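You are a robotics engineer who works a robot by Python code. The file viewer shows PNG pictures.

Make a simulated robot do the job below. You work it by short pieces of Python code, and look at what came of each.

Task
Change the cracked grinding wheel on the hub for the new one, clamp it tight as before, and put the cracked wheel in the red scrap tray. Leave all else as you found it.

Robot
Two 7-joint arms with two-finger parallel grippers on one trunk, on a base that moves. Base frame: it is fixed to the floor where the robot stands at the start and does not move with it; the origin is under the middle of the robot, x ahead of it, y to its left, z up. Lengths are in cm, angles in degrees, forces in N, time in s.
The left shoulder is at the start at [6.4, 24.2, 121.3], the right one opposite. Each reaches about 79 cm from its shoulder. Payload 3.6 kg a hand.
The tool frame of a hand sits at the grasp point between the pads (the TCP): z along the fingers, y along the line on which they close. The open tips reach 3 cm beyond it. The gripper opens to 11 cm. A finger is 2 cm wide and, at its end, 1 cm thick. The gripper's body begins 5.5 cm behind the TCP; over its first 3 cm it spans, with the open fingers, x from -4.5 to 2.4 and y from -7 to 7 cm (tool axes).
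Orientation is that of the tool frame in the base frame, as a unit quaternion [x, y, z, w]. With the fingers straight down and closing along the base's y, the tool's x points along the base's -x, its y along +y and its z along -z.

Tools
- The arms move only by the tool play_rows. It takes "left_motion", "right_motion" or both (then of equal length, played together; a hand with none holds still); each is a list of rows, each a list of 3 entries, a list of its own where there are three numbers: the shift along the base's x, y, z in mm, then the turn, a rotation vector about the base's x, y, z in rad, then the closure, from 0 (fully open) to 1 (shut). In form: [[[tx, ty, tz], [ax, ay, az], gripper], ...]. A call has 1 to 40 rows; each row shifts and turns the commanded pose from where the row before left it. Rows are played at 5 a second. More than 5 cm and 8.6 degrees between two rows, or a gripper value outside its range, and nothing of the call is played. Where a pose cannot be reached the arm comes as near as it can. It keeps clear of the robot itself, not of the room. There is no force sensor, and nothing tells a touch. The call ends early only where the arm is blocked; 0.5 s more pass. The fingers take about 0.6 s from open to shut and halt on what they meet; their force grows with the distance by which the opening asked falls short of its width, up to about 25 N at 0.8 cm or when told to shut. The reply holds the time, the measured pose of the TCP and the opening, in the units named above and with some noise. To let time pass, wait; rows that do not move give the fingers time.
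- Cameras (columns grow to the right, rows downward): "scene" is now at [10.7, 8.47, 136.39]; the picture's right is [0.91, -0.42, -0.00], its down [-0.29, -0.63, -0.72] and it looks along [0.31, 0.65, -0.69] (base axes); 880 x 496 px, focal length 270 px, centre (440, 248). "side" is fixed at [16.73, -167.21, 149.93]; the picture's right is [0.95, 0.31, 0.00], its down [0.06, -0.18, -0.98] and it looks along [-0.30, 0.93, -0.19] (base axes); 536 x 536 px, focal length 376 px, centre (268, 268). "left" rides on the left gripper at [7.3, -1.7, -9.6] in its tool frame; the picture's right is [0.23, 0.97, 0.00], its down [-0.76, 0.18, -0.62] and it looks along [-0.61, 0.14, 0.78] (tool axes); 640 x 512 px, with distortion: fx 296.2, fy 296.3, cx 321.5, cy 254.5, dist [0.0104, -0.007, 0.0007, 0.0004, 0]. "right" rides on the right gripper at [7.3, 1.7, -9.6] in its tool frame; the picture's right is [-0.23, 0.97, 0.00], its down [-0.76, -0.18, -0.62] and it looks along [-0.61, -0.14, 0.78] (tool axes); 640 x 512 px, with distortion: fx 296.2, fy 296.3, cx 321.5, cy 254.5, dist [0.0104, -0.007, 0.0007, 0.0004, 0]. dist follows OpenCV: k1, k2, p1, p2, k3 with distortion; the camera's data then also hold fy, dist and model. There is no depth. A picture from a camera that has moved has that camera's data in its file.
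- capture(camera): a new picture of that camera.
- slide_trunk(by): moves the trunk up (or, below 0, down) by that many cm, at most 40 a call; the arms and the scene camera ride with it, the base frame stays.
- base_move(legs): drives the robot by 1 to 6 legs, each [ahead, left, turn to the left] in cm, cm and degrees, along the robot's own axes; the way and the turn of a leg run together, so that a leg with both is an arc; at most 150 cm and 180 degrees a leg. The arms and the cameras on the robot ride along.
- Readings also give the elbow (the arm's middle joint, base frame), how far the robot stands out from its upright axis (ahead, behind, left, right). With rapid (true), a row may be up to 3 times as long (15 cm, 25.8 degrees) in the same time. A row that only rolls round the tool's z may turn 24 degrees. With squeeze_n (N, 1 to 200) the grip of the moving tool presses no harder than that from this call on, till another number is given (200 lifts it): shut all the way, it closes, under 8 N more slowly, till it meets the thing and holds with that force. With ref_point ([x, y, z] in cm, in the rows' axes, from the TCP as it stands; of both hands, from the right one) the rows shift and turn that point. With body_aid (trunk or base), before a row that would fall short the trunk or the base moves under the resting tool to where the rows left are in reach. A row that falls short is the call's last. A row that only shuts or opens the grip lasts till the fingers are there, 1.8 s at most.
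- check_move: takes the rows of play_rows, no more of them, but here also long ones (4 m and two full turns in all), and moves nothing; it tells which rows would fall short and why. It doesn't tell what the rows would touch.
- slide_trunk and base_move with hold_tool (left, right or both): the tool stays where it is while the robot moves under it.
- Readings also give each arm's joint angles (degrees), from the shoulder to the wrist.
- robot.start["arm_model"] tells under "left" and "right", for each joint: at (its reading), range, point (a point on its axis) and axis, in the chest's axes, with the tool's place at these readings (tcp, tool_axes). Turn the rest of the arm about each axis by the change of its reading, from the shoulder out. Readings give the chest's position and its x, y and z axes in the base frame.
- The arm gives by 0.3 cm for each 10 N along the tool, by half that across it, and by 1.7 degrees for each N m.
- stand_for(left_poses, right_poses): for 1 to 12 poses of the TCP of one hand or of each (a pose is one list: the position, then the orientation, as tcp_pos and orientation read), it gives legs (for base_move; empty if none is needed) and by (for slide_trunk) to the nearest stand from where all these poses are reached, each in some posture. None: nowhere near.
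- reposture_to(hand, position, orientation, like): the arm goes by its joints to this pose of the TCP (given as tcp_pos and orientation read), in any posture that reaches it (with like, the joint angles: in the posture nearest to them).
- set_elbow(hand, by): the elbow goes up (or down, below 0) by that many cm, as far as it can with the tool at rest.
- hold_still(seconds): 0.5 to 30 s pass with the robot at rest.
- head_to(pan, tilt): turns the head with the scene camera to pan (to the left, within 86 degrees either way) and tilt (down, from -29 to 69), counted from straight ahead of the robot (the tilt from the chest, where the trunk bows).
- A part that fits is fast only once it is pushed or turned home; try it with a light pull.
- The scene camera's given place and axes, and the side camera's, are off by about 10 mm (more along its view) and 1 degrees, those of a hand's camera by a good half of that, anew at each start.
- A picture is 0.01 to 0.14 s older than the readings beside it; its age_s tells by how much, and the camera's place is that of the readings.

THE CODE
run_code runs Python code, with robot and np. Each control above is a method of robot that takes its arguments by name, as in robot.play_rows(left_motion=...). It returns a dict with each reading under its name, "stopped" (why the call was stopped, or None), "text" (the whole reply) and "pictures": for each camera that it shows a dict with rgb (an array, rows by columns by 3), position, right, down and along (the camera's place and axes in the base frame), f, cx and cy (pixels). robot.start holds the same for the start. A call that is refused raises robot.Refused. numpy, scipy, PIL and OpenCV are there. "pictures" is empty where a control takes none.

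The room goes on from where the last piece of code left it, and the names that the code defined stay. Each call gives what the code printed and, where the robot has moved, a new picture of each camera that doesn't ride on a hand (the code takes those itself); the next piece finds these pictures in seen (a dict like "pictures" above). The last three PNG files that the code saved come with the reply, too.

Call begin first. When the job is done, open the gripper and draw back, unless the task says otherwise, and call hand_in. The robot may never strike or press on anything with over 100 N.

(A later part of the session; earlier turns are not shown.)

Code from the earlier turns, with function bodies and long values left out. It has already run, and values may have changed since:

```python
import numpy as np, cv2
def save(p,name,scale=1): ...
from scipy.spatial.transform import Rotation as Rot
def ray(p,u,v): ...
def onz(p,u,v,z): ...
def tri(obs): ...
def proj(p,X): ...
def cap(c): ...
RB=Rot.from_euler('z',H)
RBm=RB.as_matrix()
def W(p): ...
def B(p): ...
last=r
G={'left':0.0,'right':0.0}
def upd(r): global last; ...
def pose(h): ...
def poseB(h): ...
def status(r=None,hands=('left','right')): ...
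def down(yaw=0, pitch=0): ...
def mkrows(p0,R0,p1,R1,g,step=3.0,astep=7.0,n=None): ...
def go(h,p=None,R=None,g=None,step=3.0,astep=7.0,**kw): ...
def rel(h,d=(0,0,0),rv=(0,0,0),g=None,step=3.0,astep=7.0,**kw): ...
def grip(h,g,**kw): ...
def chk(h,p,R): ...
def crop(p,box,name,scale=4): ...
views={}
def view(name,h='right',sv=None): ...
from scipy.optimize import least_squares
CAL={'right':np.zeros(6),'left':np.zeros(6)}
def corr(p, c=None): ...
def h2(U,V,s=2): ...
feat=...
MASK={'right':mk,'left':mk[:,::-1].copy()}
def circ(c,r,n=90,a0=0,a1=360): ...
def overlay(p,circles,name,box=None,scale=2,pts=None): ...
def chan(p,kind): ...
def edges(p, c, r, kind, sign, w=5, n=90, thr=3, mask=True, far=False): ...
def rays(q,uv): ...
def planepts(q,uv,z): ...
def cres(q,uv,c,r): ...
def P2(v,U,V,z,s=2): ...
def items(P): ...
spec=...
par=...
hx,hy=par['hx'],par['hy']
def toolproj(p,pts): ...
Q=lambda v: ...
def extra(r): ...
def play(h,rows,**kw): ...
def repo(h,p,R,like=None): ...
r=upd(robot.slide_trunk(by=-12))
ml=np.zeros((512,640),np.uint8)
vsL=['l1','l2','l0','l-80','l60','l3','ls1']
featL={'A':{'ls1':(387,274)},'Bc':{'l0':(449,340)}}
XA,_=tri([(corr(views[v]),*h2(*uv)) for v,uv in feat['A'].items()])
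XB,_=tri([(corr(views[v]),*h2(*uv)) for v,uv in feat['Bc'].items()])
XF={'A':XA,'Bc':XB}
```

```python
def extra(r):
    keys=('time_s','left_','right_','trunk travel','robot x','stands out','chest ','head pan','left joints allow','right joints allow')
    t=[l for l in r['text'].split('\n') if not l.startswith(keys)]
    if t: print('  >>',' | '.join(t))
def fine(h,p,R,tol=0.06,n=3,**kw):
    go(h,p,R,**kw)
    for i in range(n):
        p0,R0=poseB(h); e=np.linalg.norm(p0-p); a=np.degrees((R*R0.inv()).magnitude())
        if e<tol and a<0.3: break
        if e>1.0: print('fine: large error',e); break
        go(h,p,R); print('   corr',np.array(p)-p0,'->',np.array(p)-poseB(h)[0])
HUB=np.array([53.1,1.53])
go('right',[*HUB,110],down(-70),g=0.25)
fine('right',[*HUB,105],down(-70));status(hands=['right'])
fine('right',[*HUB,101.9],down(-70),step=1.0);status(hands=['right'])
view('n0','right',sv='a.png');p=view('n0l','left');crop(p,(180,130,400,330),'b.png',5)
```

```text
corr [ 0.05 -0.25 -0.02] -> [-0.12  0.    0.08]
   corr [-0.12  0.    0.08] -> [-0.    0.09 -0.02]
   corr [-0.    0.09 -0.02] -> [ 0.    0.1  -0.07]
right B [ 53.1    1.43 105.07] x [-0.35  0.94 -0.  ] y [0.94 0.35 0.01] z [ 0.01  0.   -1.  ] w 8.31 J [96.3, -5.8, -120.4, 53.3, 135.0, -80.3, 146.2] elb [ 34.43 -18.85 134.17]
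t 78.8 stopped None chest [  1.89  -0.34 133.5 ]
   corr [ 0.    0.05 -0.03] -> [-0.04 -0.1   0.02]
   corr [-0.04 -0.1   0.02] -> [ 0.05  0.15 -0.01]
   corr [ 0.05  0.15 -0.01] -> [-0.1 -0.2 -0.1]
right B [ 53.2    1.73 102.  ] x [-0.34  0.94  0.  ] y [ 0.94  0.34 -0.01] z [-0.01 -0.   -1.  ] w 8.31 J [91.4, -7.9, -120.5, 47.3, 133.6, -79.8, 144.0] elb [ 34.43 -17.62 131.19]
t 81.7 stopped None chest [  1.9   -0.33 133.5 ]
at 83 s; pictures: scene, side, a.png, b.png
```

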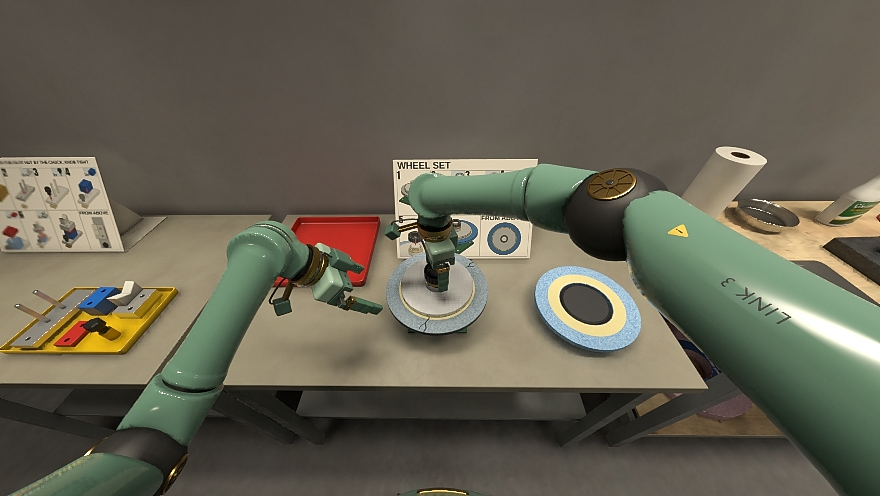

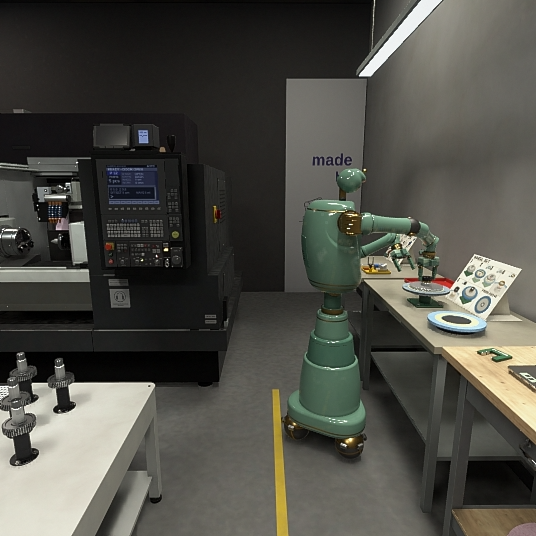

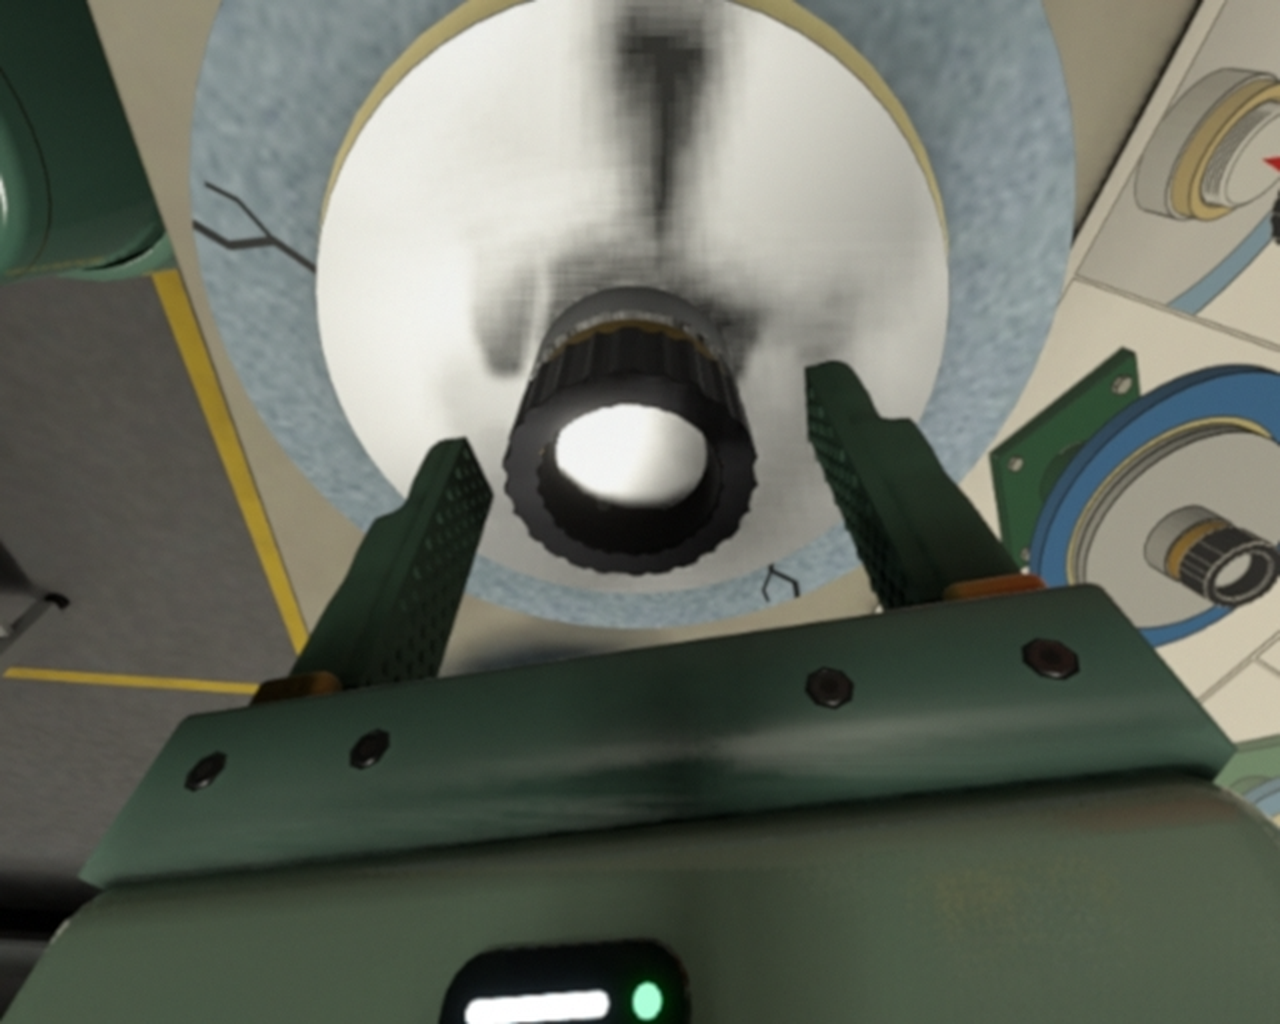

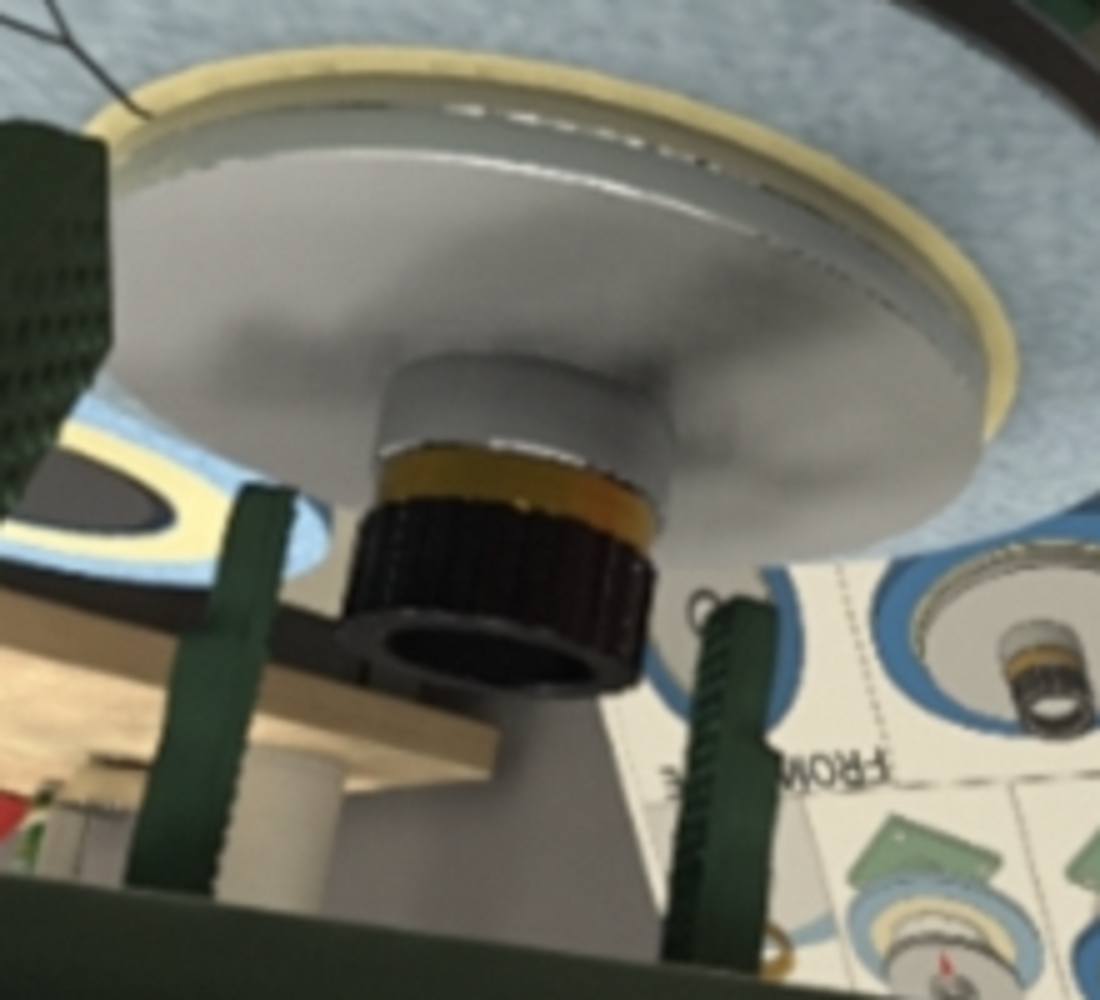

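```python
print(poseB('right')[0])
for d in [(0,0,0),(0,0,0),(0,-0.2,0),(0,0,0),(-0.1,0,0),(0,0,0),(0,0,-0.1),(0,0,0)]:
    rel('right',d);a=poseB('right')[0];t=last['time_s'];upd(robot.hold_still(seconds=0.5));print(d,a,poseB('right')[0],t,last['right_joint angles'])
tp,tR=pose('right')
q=corr(views['n0l']);tp,tR=views['n0']['tcp']
print((proj(q,[B(tp+tR.apply(x)) for x in [[1,4.15,3],[-1,4.15,3],[1,-4.15,3],[-1,-4.15,3]]])-[180,130]+.5)*5)
```

```text
[ 53.2    1.77 102.04]
(0, 0, 0) [ 53.2    1.77 102.04] [ 53.2    1.76 102.03] 82.9 [91.5, -8.0, -120.5, 47.3, 133.6, -79.8, 144.1]
(0, 0, 0) [ 53.2    1.76 102.03] [ 53.2    1.77 102.03] 83.7 [91.5, -8.0, -120.5, 47.3, 133.6, -79.8, 144.1]
(0, -0.2, 0) [ 53.04   1.38 101.79] [ 53.04   1.4  101.8 ] 84.7 [91.6, -7.5, -120.5, 48.1, 133.4, -79.5, 144.2]
(0, 0, 0) [ 53.03   1.41 101.79] [ 53.03   1.42 101.79] 85.5 [91.6, -7.5, -120.5, 48.1, 133.4, -79.5, 144.2]
(-0.1, 0, 0) [ 53.03   1.35 101.98] [ 53.01   1.38 101.99] 86.7 [91.8, -7.3, -120.6, 48.7, 133.3, -79.4, 144.5]
(0, 0, 0) [ 53.01   1.38 101.98] [ 53.01   1.38 101.98] 87.4 [91.8, -7.3, -120.6, 48.7, 133.3, -79.4, 144.5]
(0, 0, -0.1) [ 53.     1.54 101.8 ] [ 53.01   1.53 101.82] 88.4 [91.5, -7.5, -120.5, 48.2, 133.2, -79.4, 144.3]
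(0, 0, 0) [ 53.02   1.53 101.83] [ 53.01   1.52 101.82] 89.2 [91.5, -7.5, -120.5, 48.2, 133.2, -79.4, 144.3]
[[738.06 605.67]
 [701.67 627.5 ]
 [304.85 502.65]
 [293.27 533.24]]
at 90 s; pictures: scene, side
```

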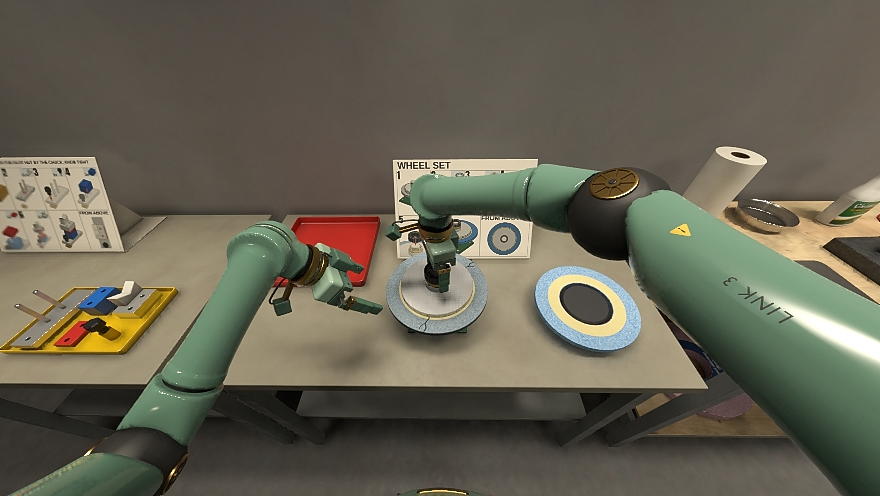

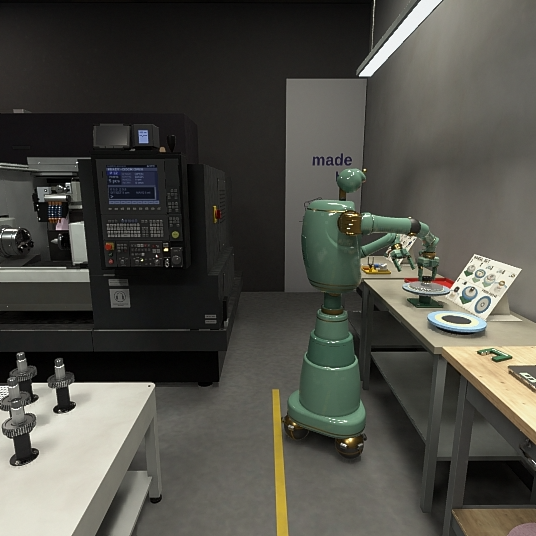

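```python
CMD={'left':list(poseB('left')),'right':[np.array([53.04,1.46,101.85]),poseB('right')[1]]}
def sync(h): CMD[h]=list(poseB(h))
def adv(h,rows):
    for t,a,g in rows:
        CMD[h][0]=CMD[h][0]+np.array(t)@RBm/10; CMD[h][1]=Rot.from_rotvec(np.array(a)@RBm)*CMD[h][1]; G[h]=g
def learn(h,k=0.3):
    p,R=poseB(h); CMD[h][0]=CMD[h][0]+k*(p-CMD[h][0]); CMD[h][1]=Rot.from_rotvec(k*(R*CMD[h][1].inv()).as_rotvec())*CMD[h][1]
class Short(Exception): pass
def playm(m,free=False,**kw):
    n=len(next(iter(m.values())))
    for i in range(0,n,40):
        r=upd(robot.play_rows(**{h+'_motion':rows[i:i+40] for h,rows in m.items()},**kw)); extra(r)
        for h,rows in m.items(): adv(h,rows[i:i+40])
        if r['stopped'] or 'out of reach' in r['text']:
            for h in m: sync(h)
            status(); raise Short(str(r['stopped']))
    if free:
        for h in m: learn(h)
    return r
def play(h,rows,**kw): return playm({h:rows},**kw)
def rowsto(h,p=None,R=None,g=None,step=3.0,astep=7.0,n=None):
    p0,R0=CMD[h]
    return mkrows(W(p0),RB*R0,W(p0 if p is None else p),RB*(R0 if R is None else R),G[h] if g is None else g,step,astep,n)
def go(h,p=None,R=None,g=None,step=3.0,astep=7.0,n=None,**kw):
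    return play(h,rowsto(h,p,R,g,step,astep,n),**kw)
def fly(h,p=None,R=None,**kw): return go(h,p,R,free=True,**kw)
def err(h):
    p,R=poseB(h); return p-CMD[h][0],np.degrees((R*CMD[h][1].inv()).as_rotvec())
def yawof(R):
    M=R.as_matrix(); return np.degrees(np.arctan2(-M[1,0],-M[0,0]))
def rep(h,tag=''):
    p,R=poseB(h); e,a=err(h); print(tag,h,'p',p,'yaw %.1f'%yawof(R),'err',e,'aerr',a,'w',last[h+'_grip_width'],'J7',last[h+'_joint angles'][6])
def twist(h,deg,dz=0,astep=6,**kw):
    n=max(1,int(np.ceil(abs(deg)/astep)))
    return play(h,[[[0,0,float(dz*10/n)],[0,0,float(np.radians(deg)/n)],G[h]]]*n,**kw)
go('right',[*HUB,102.0],down(-70));rep('right')
grip('right',0.42);grip('right',1.0);rep('right','shut')
p=view('n1','right');crop(p,(220,130,420,310),'a.png',5)
for i in range(4):
    twist('right',5,astep=2.5);rep('right','turn')
p=view('n2','right');crop(p,(220,130,420,310),'b.png',5);save(p,'c.png',2)
```

```text
right p [ 53.27   1.62 101.84] yaw -69.7 err [ 0.17  0.09 -0.16] aerr [-0.  -0.   0.3] w 8.31 J7 144.0
shut right p [ 53.01   1.51 101.87] yaw -69.7 err [-0.09 -0.02 -0.13] aerr [-0.32 -0.01  0.3 ] w 5.7 J7 144.2
turn right p [ 53.01   1.51 101.87] yaw -65.3 err [-0.09 -0.02 -0.13] aerr [-0.41  0.06 -0.29] w 5.7 J7 140.3
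turn right p [ 53.01   1.52 101.87] yaw -60.0 err [-0.09 -0.01 -0.13] aerr [-0.41  0.04  0.01] w 5.7 J7 135.4
turn right p [ 53.01   1.52 101.86] yaw -55.0 err [-0.09 -0.01 -0.14] aerr [-0.3  -0.21  0.01] w 5.73 J7 130.8
turn right p [ 53.02   1.52 101.86] yaw -49.7 err [-0.08 -0.01 -0.14] aerr [-0.38 -0.16  0.3 ] w 5.73 J7 125.9
at 96 s; pictures: scene, side, a.png, b.png, c.png
```

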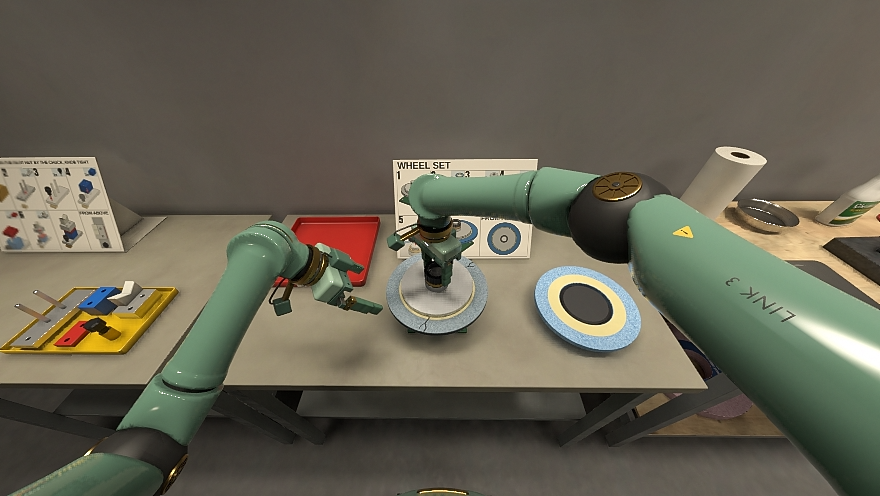

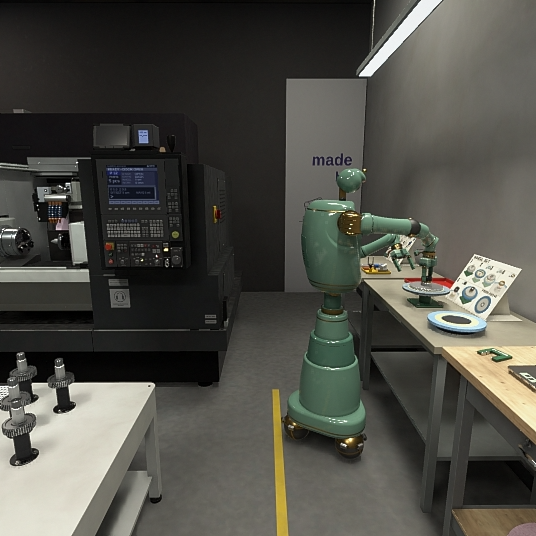

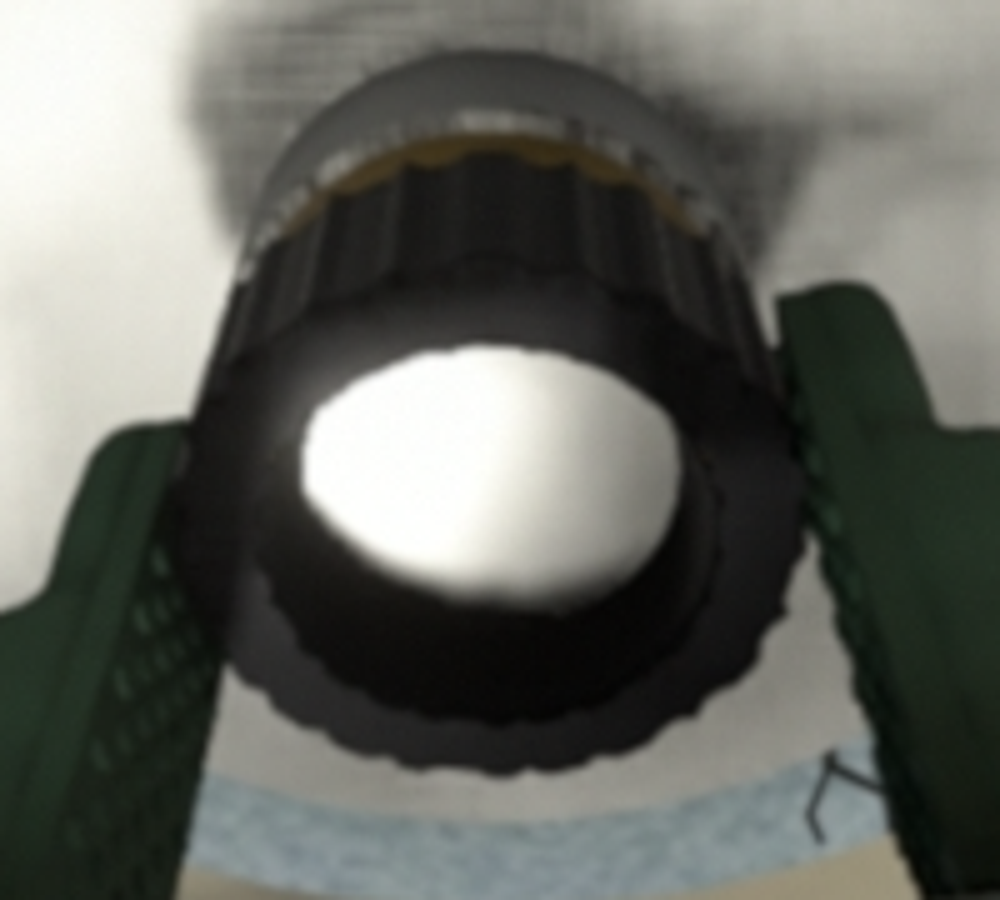

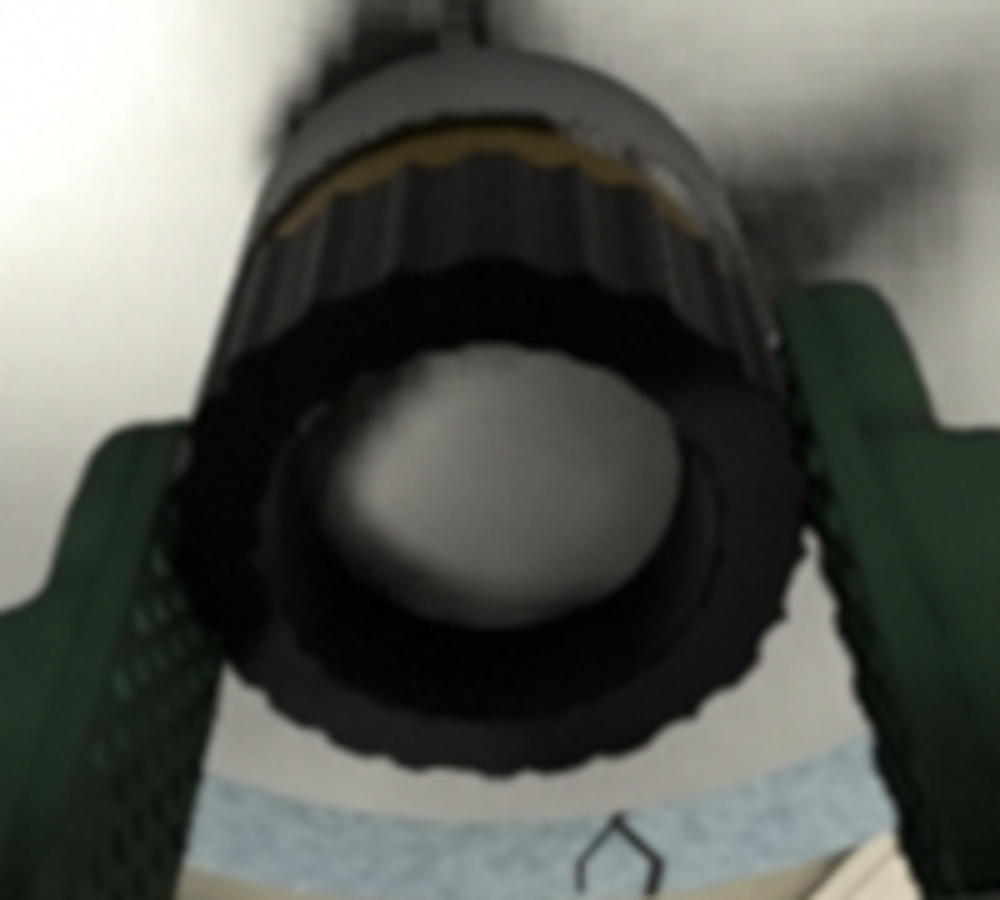

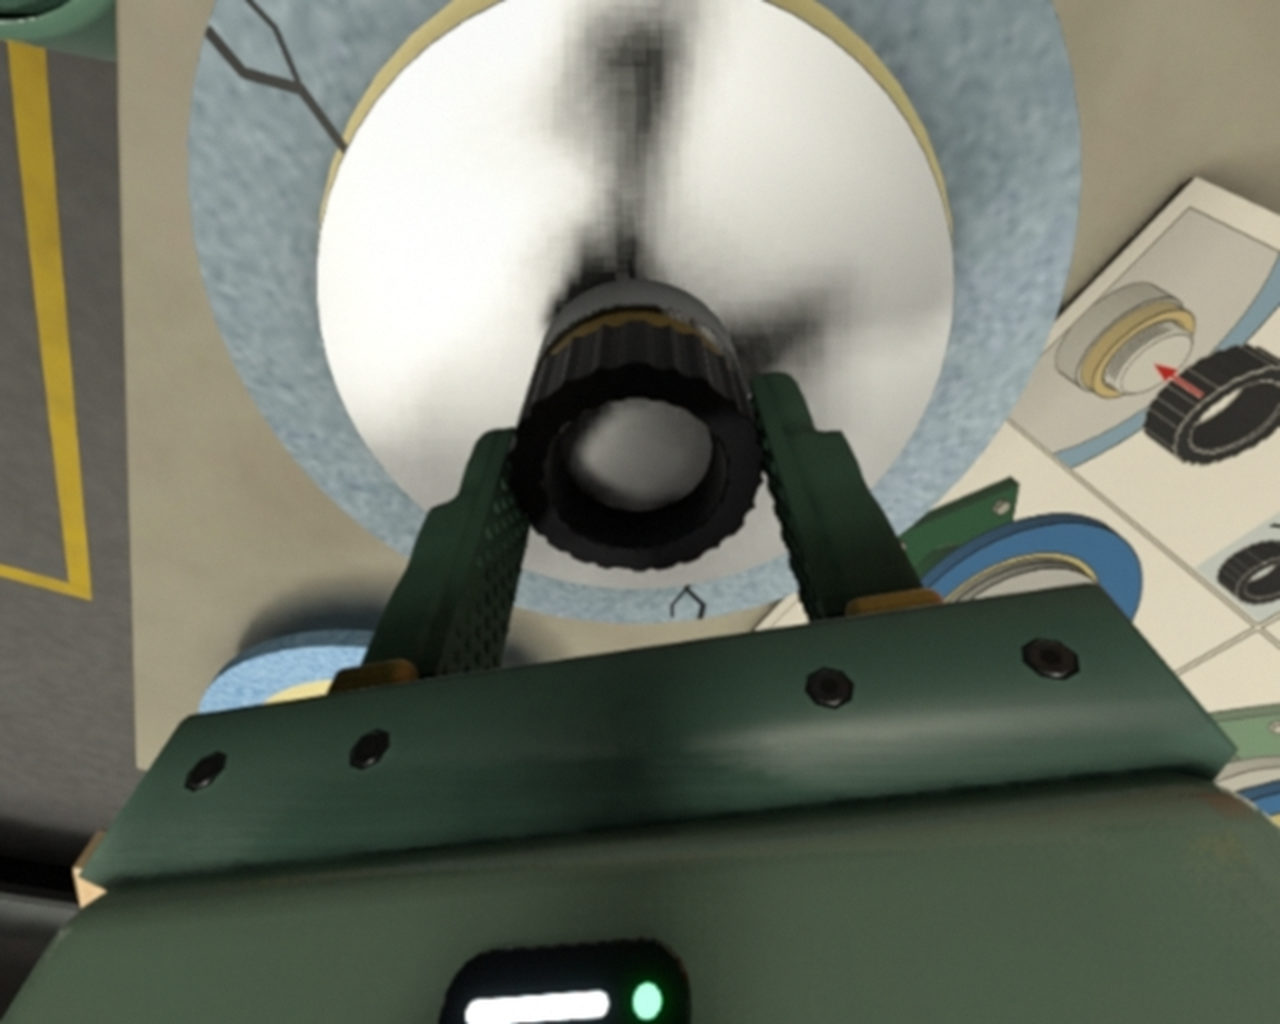

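```python
turned=20
for i in range(4):
    twist('right',30,dz=0.02);turned+=30;rep('right',turned)
p=view('n3','right');crop(p,(220,130,420,310),'a.png',5)
p=view('n3l','left');crop(p,(180,130,400,330),'b.png',5)
```

```text
50 right p [ 53.04   1.55 101.87] yaw -20.0 err [-0.06  0.02 -0.15] aerr [-0.26 -0.4   0.04] w 5.73 J7 98.2
80 right p [ 53.03   1.55 101.88] yaw 10.2 err [-0.07  0.02 -0.16] aerr [ 0.07 -0.58  0.23] w 5.73 J7 69.1
110 right p [ 53.01   1.58 101.89] yaw 40.5 err [-0.09  0.05 -0.17] aerr [ 0.31 -0.41  0.51] w 5.73 J7 40.2
140 right p [ 52.96   1.71 101.96] yaw 70.0 err [-0.14  0.18 -0.12] aerr [ 0.61 -0.21 -0.01] w 5.73 J7 10.6
at 102 s; pictures: scene, side, a.png, b.png
```

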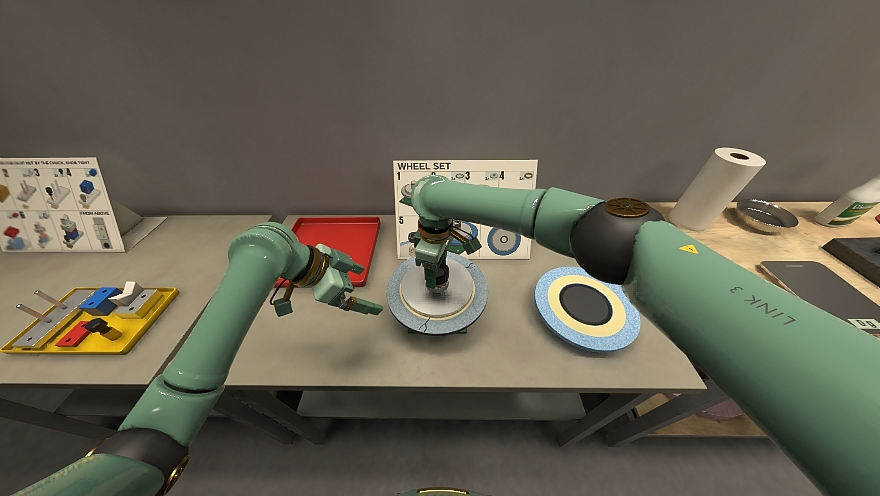

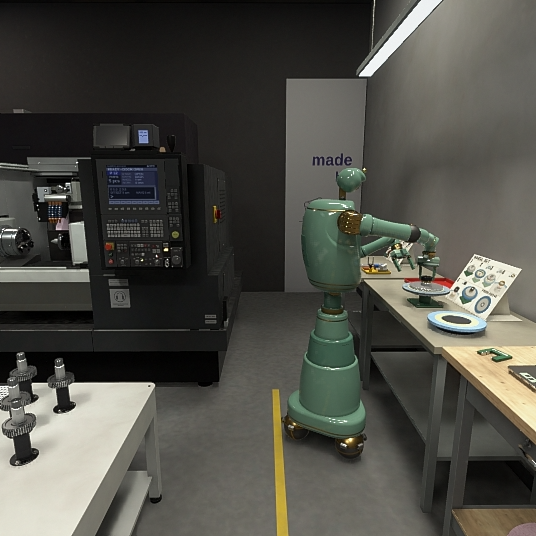

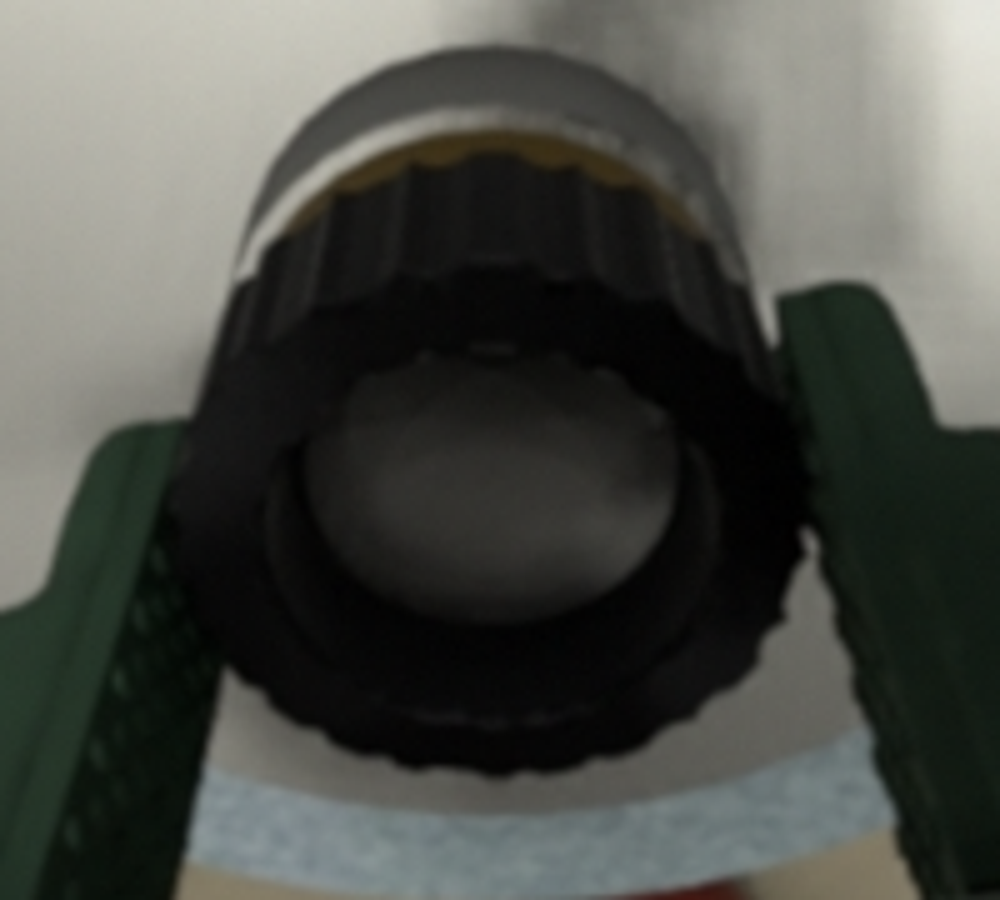

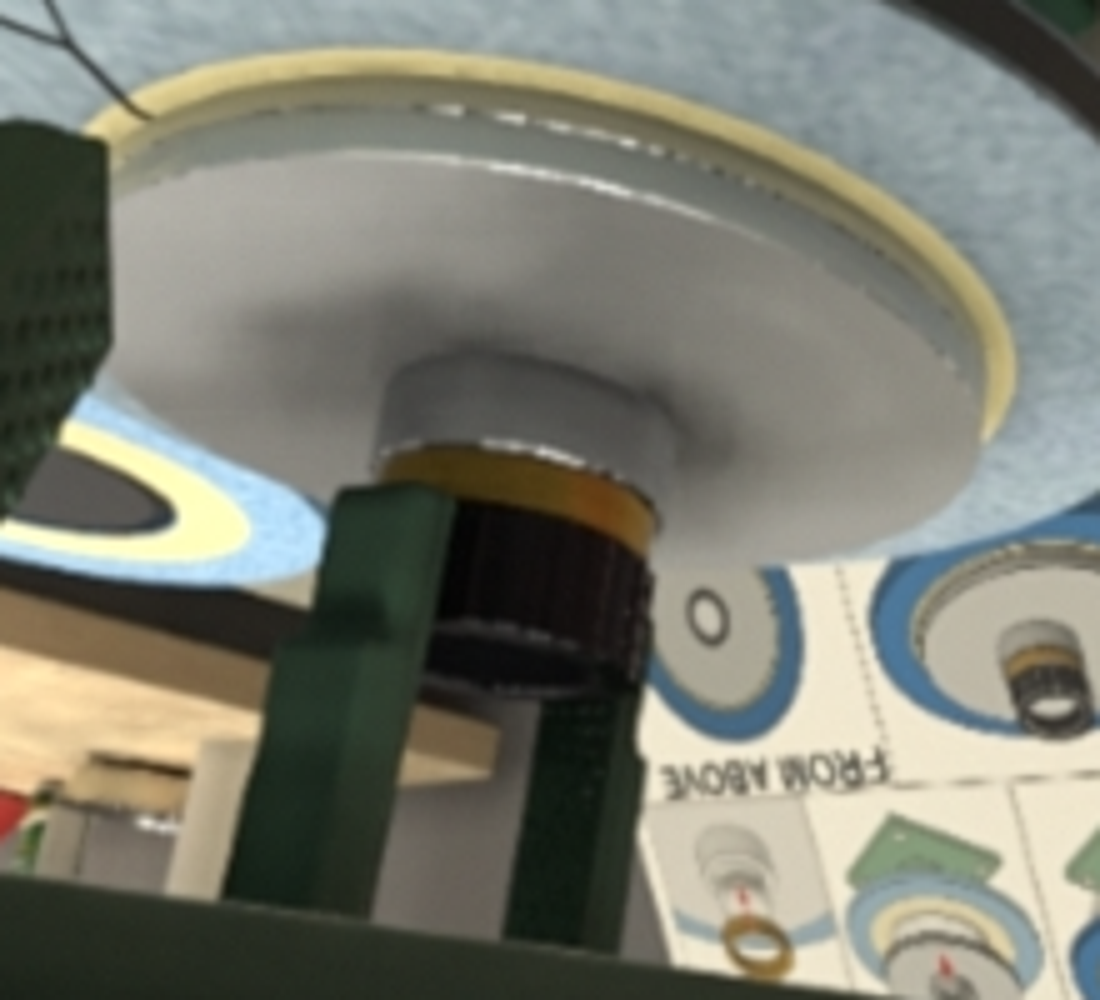

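```python
for i in range(5):
    twist('right',30,dz=0.045);turned+=30;rep('right',turned)
status(hands=['right'])
p=view('n4','right');crop(p,(220,130,420,310),'a.png',5)
p=view('n4l','left');crop(p,(180,130,400,330),'b.png',5)
```

```text
170 right p [ 52.92   1.71 101.97] yaw 99.9 err [-0.18  0.18 -0.16] aerr [ 0.57  0.04 -0.06] w 5.71 J7 -18.6
200 right p [ 53.     1.65 102.02] yaw 130.2 err [-0.1   0.12 -0.15] aerr [0.41 0.41 0.19] w 5.71 J7 -48.1
230 right p [ 52.98   1.62 102.04] yaw 160.0 err [-0.12  0.09 -0.18] aerr [0.19 0.54 0.04] w 5.71 J7 -77.4
260 right p [ 52.87   1.57 102.02] yaw -169.9 err [-0.23  0.04 -0.24] aerr [0.04 0.57 0.12] w 5.71 J7 -107.2
290 right p [ 52.89   1.54 102.03] yaw -139.8 err [-0.21  0.01 -0.28] aerr [-0.43  0.38  0.15] w 5.73 J7 -136.2
right B [ 52.89   1.54 102.03] x [ 0.76  0.64 -0.01] y [ 0.64 -0.76  0.  ] z [-0.01 -0.01 -1.  ] w 5.73 J [76.8, -4.3, -85.5, 48.1, 105.9, -101.4, -136.2] elb [ 33.56 -19.24 125.06]
t 108.6 stopped None chest [  1.75  -0.1  133.45]
at 110 s; pictures: scene, side, a.png, b.png
```

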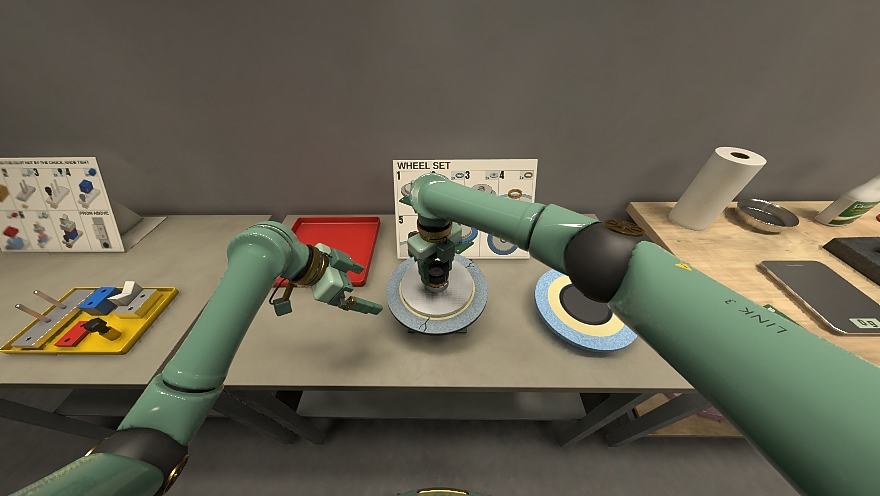

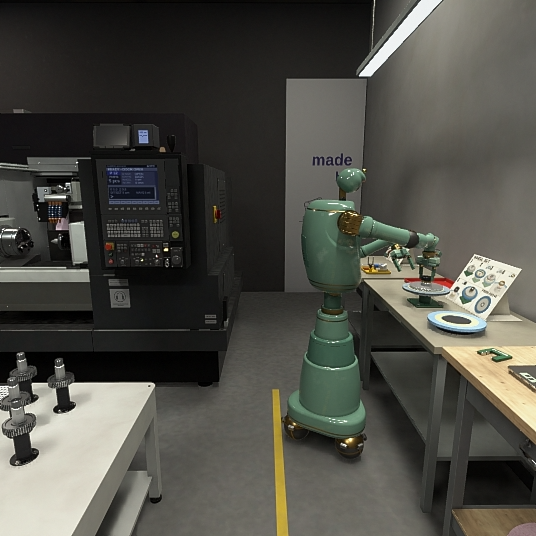

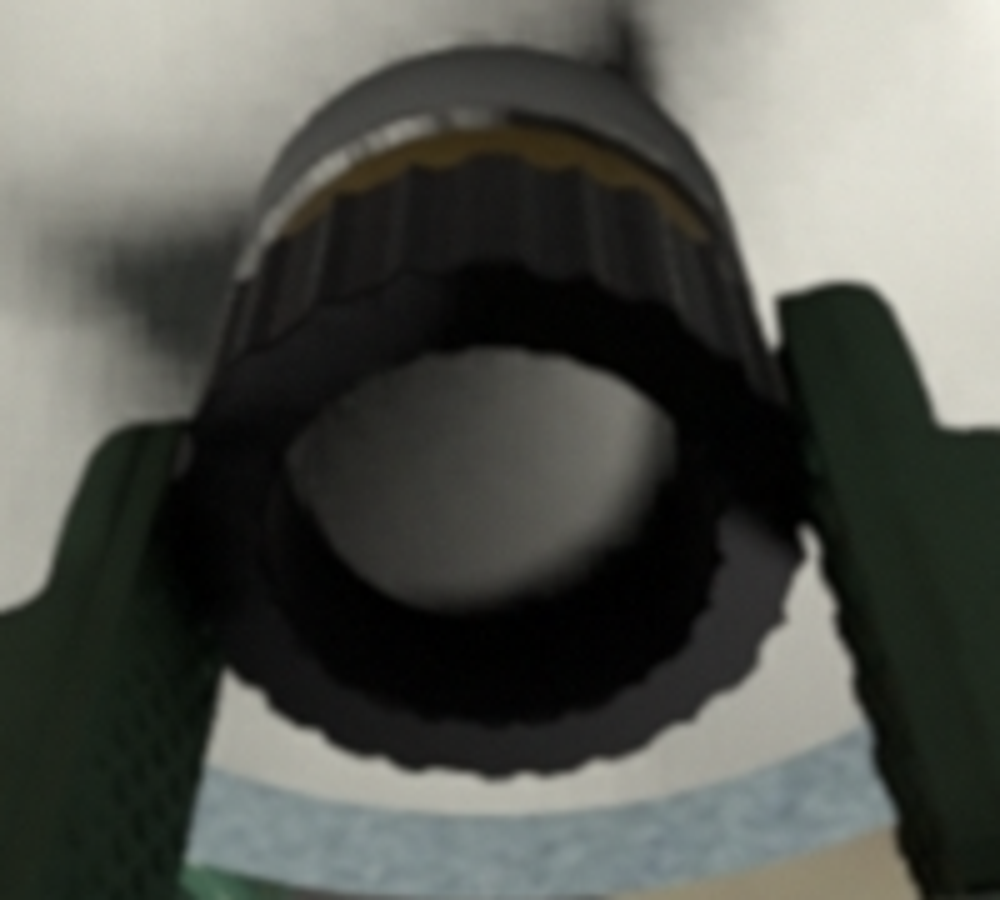

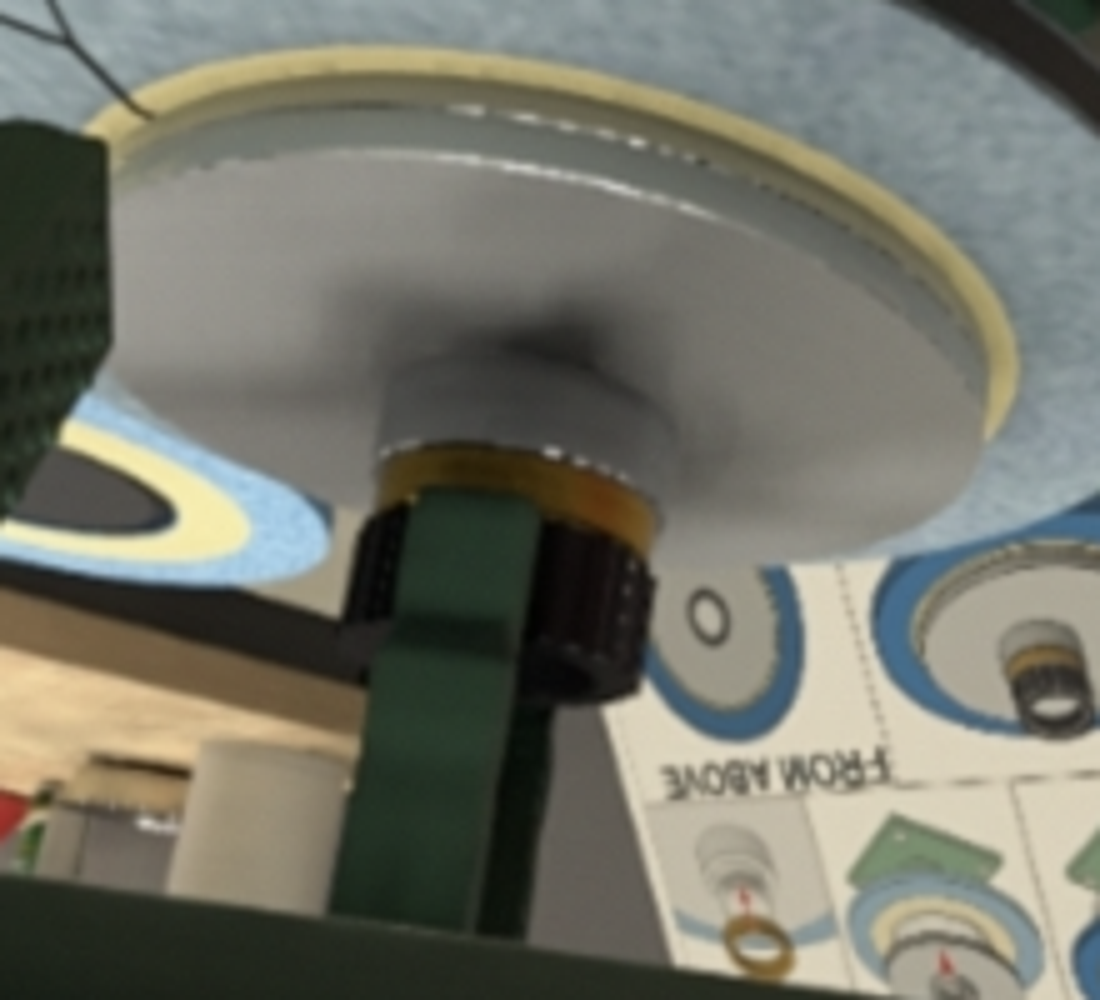

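```python
def regrip_back(z):
    go('right',[*HUB,z],None)
    grip('right',0.3)
    twist('right',-290,astep=20)
    rep('right','back')
    go('right',[*HUB,z],down(-70))
    grip('right',0.42);grip('right',1.0);rep('right','shut')
regrip_back(102.2)
rel('right',(0,0,0.15));rep('right','pull')
for i in range(10):
    twist('right',29,dz=0.2*29/360);turned+=29;rep('right',turned)
p=view('n5','right');crop(p,(220,130,420,310),'a.png',5)
p=view('n5l','left');crop(p,(180,130,400,330),'b.png',5)
```

```text
back right p [ 53.11   1.5  101.82] yaw -70.0 err [ 0.01 -0.03 -0.38] aerr [-0.32 -0.01 -0.  ] w 7.72 J7 145.9
shut right p [ 53.05   1.4  102.18] yaw -69.6 err [-0.05 -0.13 -0.02] aerr [-0.41  0.07  0.4 ] w 5.79 J7 144.7
pull right p [ 53.05   1.4  102.18] yaw -69.6 err [-0.05 -0.13 -0.17] aerr [-0.41  0.07  0.4 ] w 5.79 J7 144.8
319 right p [ 53.12   1.46 102.23] yaw -40.7 err [ 0.02 -0.07 -0.14] aerr [-0.43 -0.29  0.26] w 5.79 J7 118.2
348 right p [ 53.19   1.63 102.08] yaw -11.8 err [ 0.09  0.1  -0.3 ] aerr [-0.26 -0.52  0.17] w 5.79 J7 90.5
377 right p [ 53.12   1.65 102.19] yaw 17.4 err [ 0.02  0.12 -0.21] aerr [-0.   -0.57  0.38] w 5.79 J7 62.7
406 right p [ 53.11   1.75 102.2 ] yaw 46.2 err [ 0.01  0.22 -0.21] aerr [ 0.33 -0.39  0.21] w 5.79 J7 34.7
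435 right p [ 53.07   1.88 102.12] yaw 75.0 err [-0.03  0.35 -0.31] aerr [ 0.52 -0.24  0.02] w 5.79 J7 6.9
464 right p [ 52.96   1.75 102.26] yaw 104.2 err [-0.14  0.22 -0.19] aerr [0.57 0.06 0.2 ] w 5.79 J7 -22.1
493 right p [ 52.88   1.66 102.19] yaw 133.2 err [-0.22  0.13 -0.27] aerr [0.5  0.36 0.25] w 5.79 J7 -50.3
522 right p [ 52.89   1.72 102.23] yaw 162.2 err [-0.21  0.19 -0.25] aerr [0.29 0.51 0.21] w 5.79 J7 -78.9
551 right p [ 52.98   1.52 102.34] yaw -169.0 err [-0.12 -0.01 -0.15] aerr [ 0.05  0.8  -0.05] w 5.79 J7 -107.0
580 right p [ 53.01   1.46 102.36] yaw -139.8 err [-0.09 -0.07 -0.15] aerr [-0.45  0.5   0.15] w 5.79 J7 -135.9
at 131 s; pictures: scene, side, a.png, b.png
```

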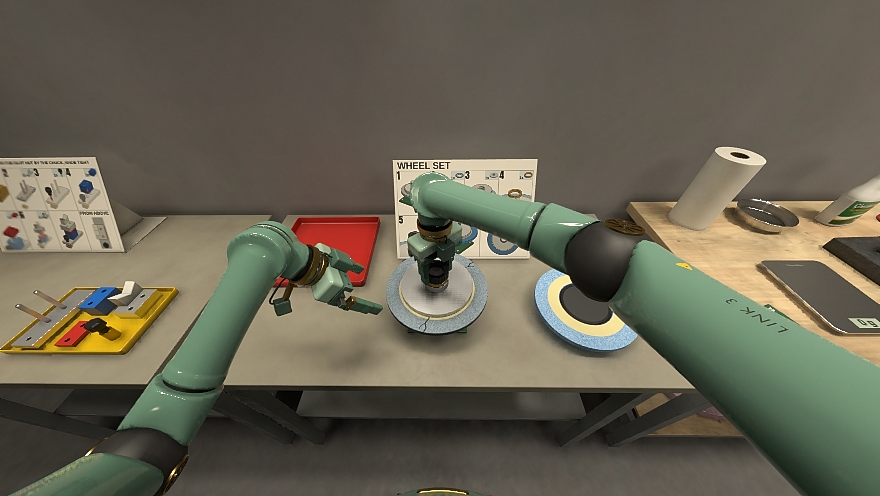

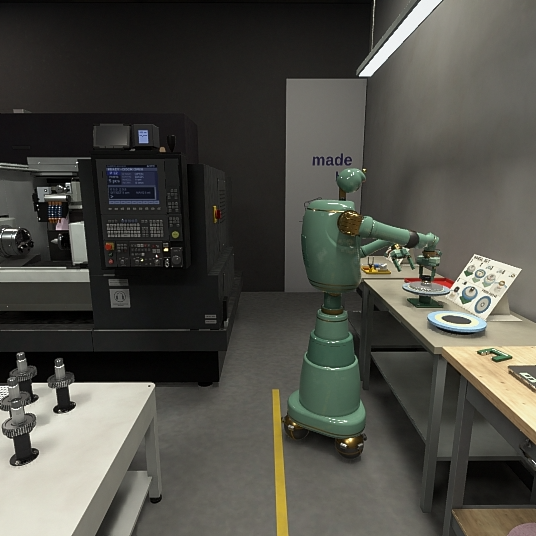

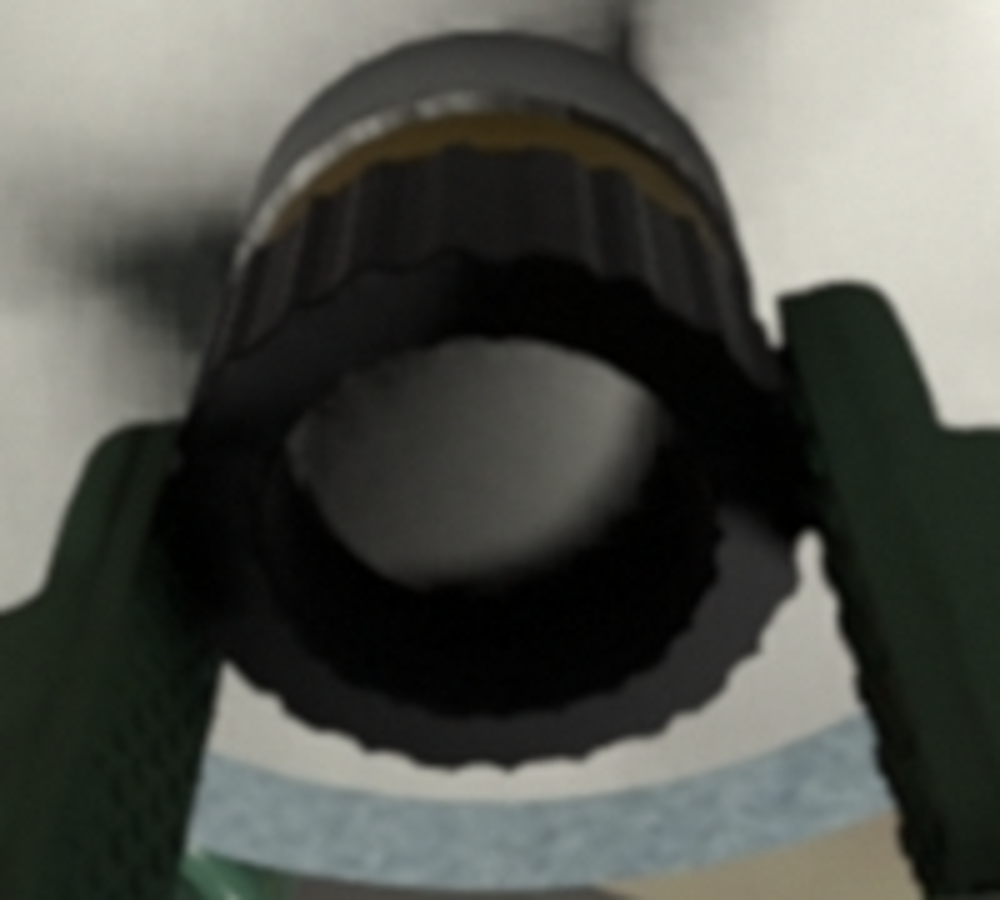

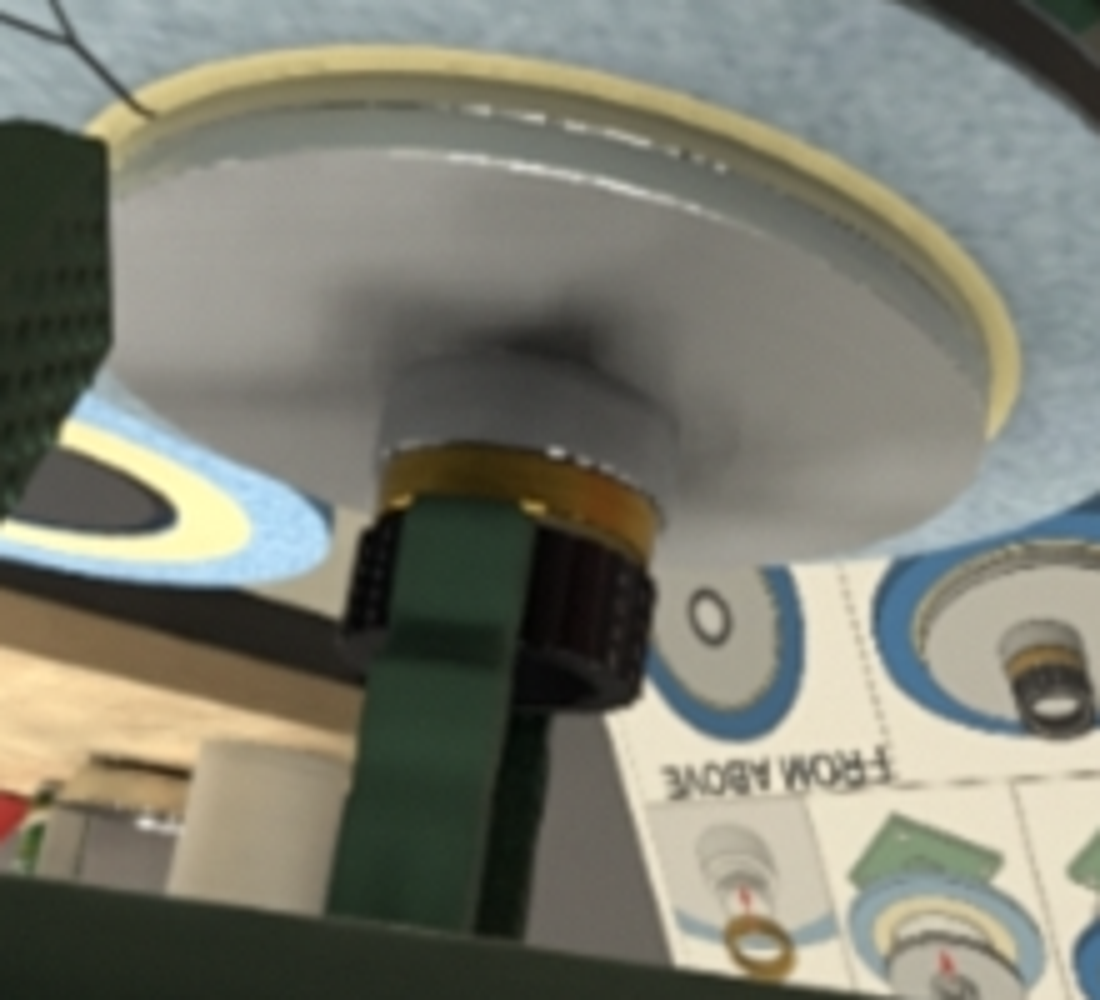

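```python
def pulltest(d=0.35):
    z0=poseB('right')[0][2]; rel('right',(0,0,d)); z1=poseB('right')[0][2]; rep('right','pull'); return z1-z0
dz=pulltest();print('rise',dz)
p=view('n6l','left');crop(p,(180,130,400,330),'b.png',5)
p=view('n6','right');crop(p,(220,130,420,310),'a.png',5)
```

```text
pull right p [ 53.01   1.46 102.36] yaw -139.7 err [-0.09 -0.07 -0.5 ] aerr [-0.45  0.5   0.25] w 5.79 J7 -135.9
rise 0.0
at 132 s; pictures: scene, side, b.png, a.png
```

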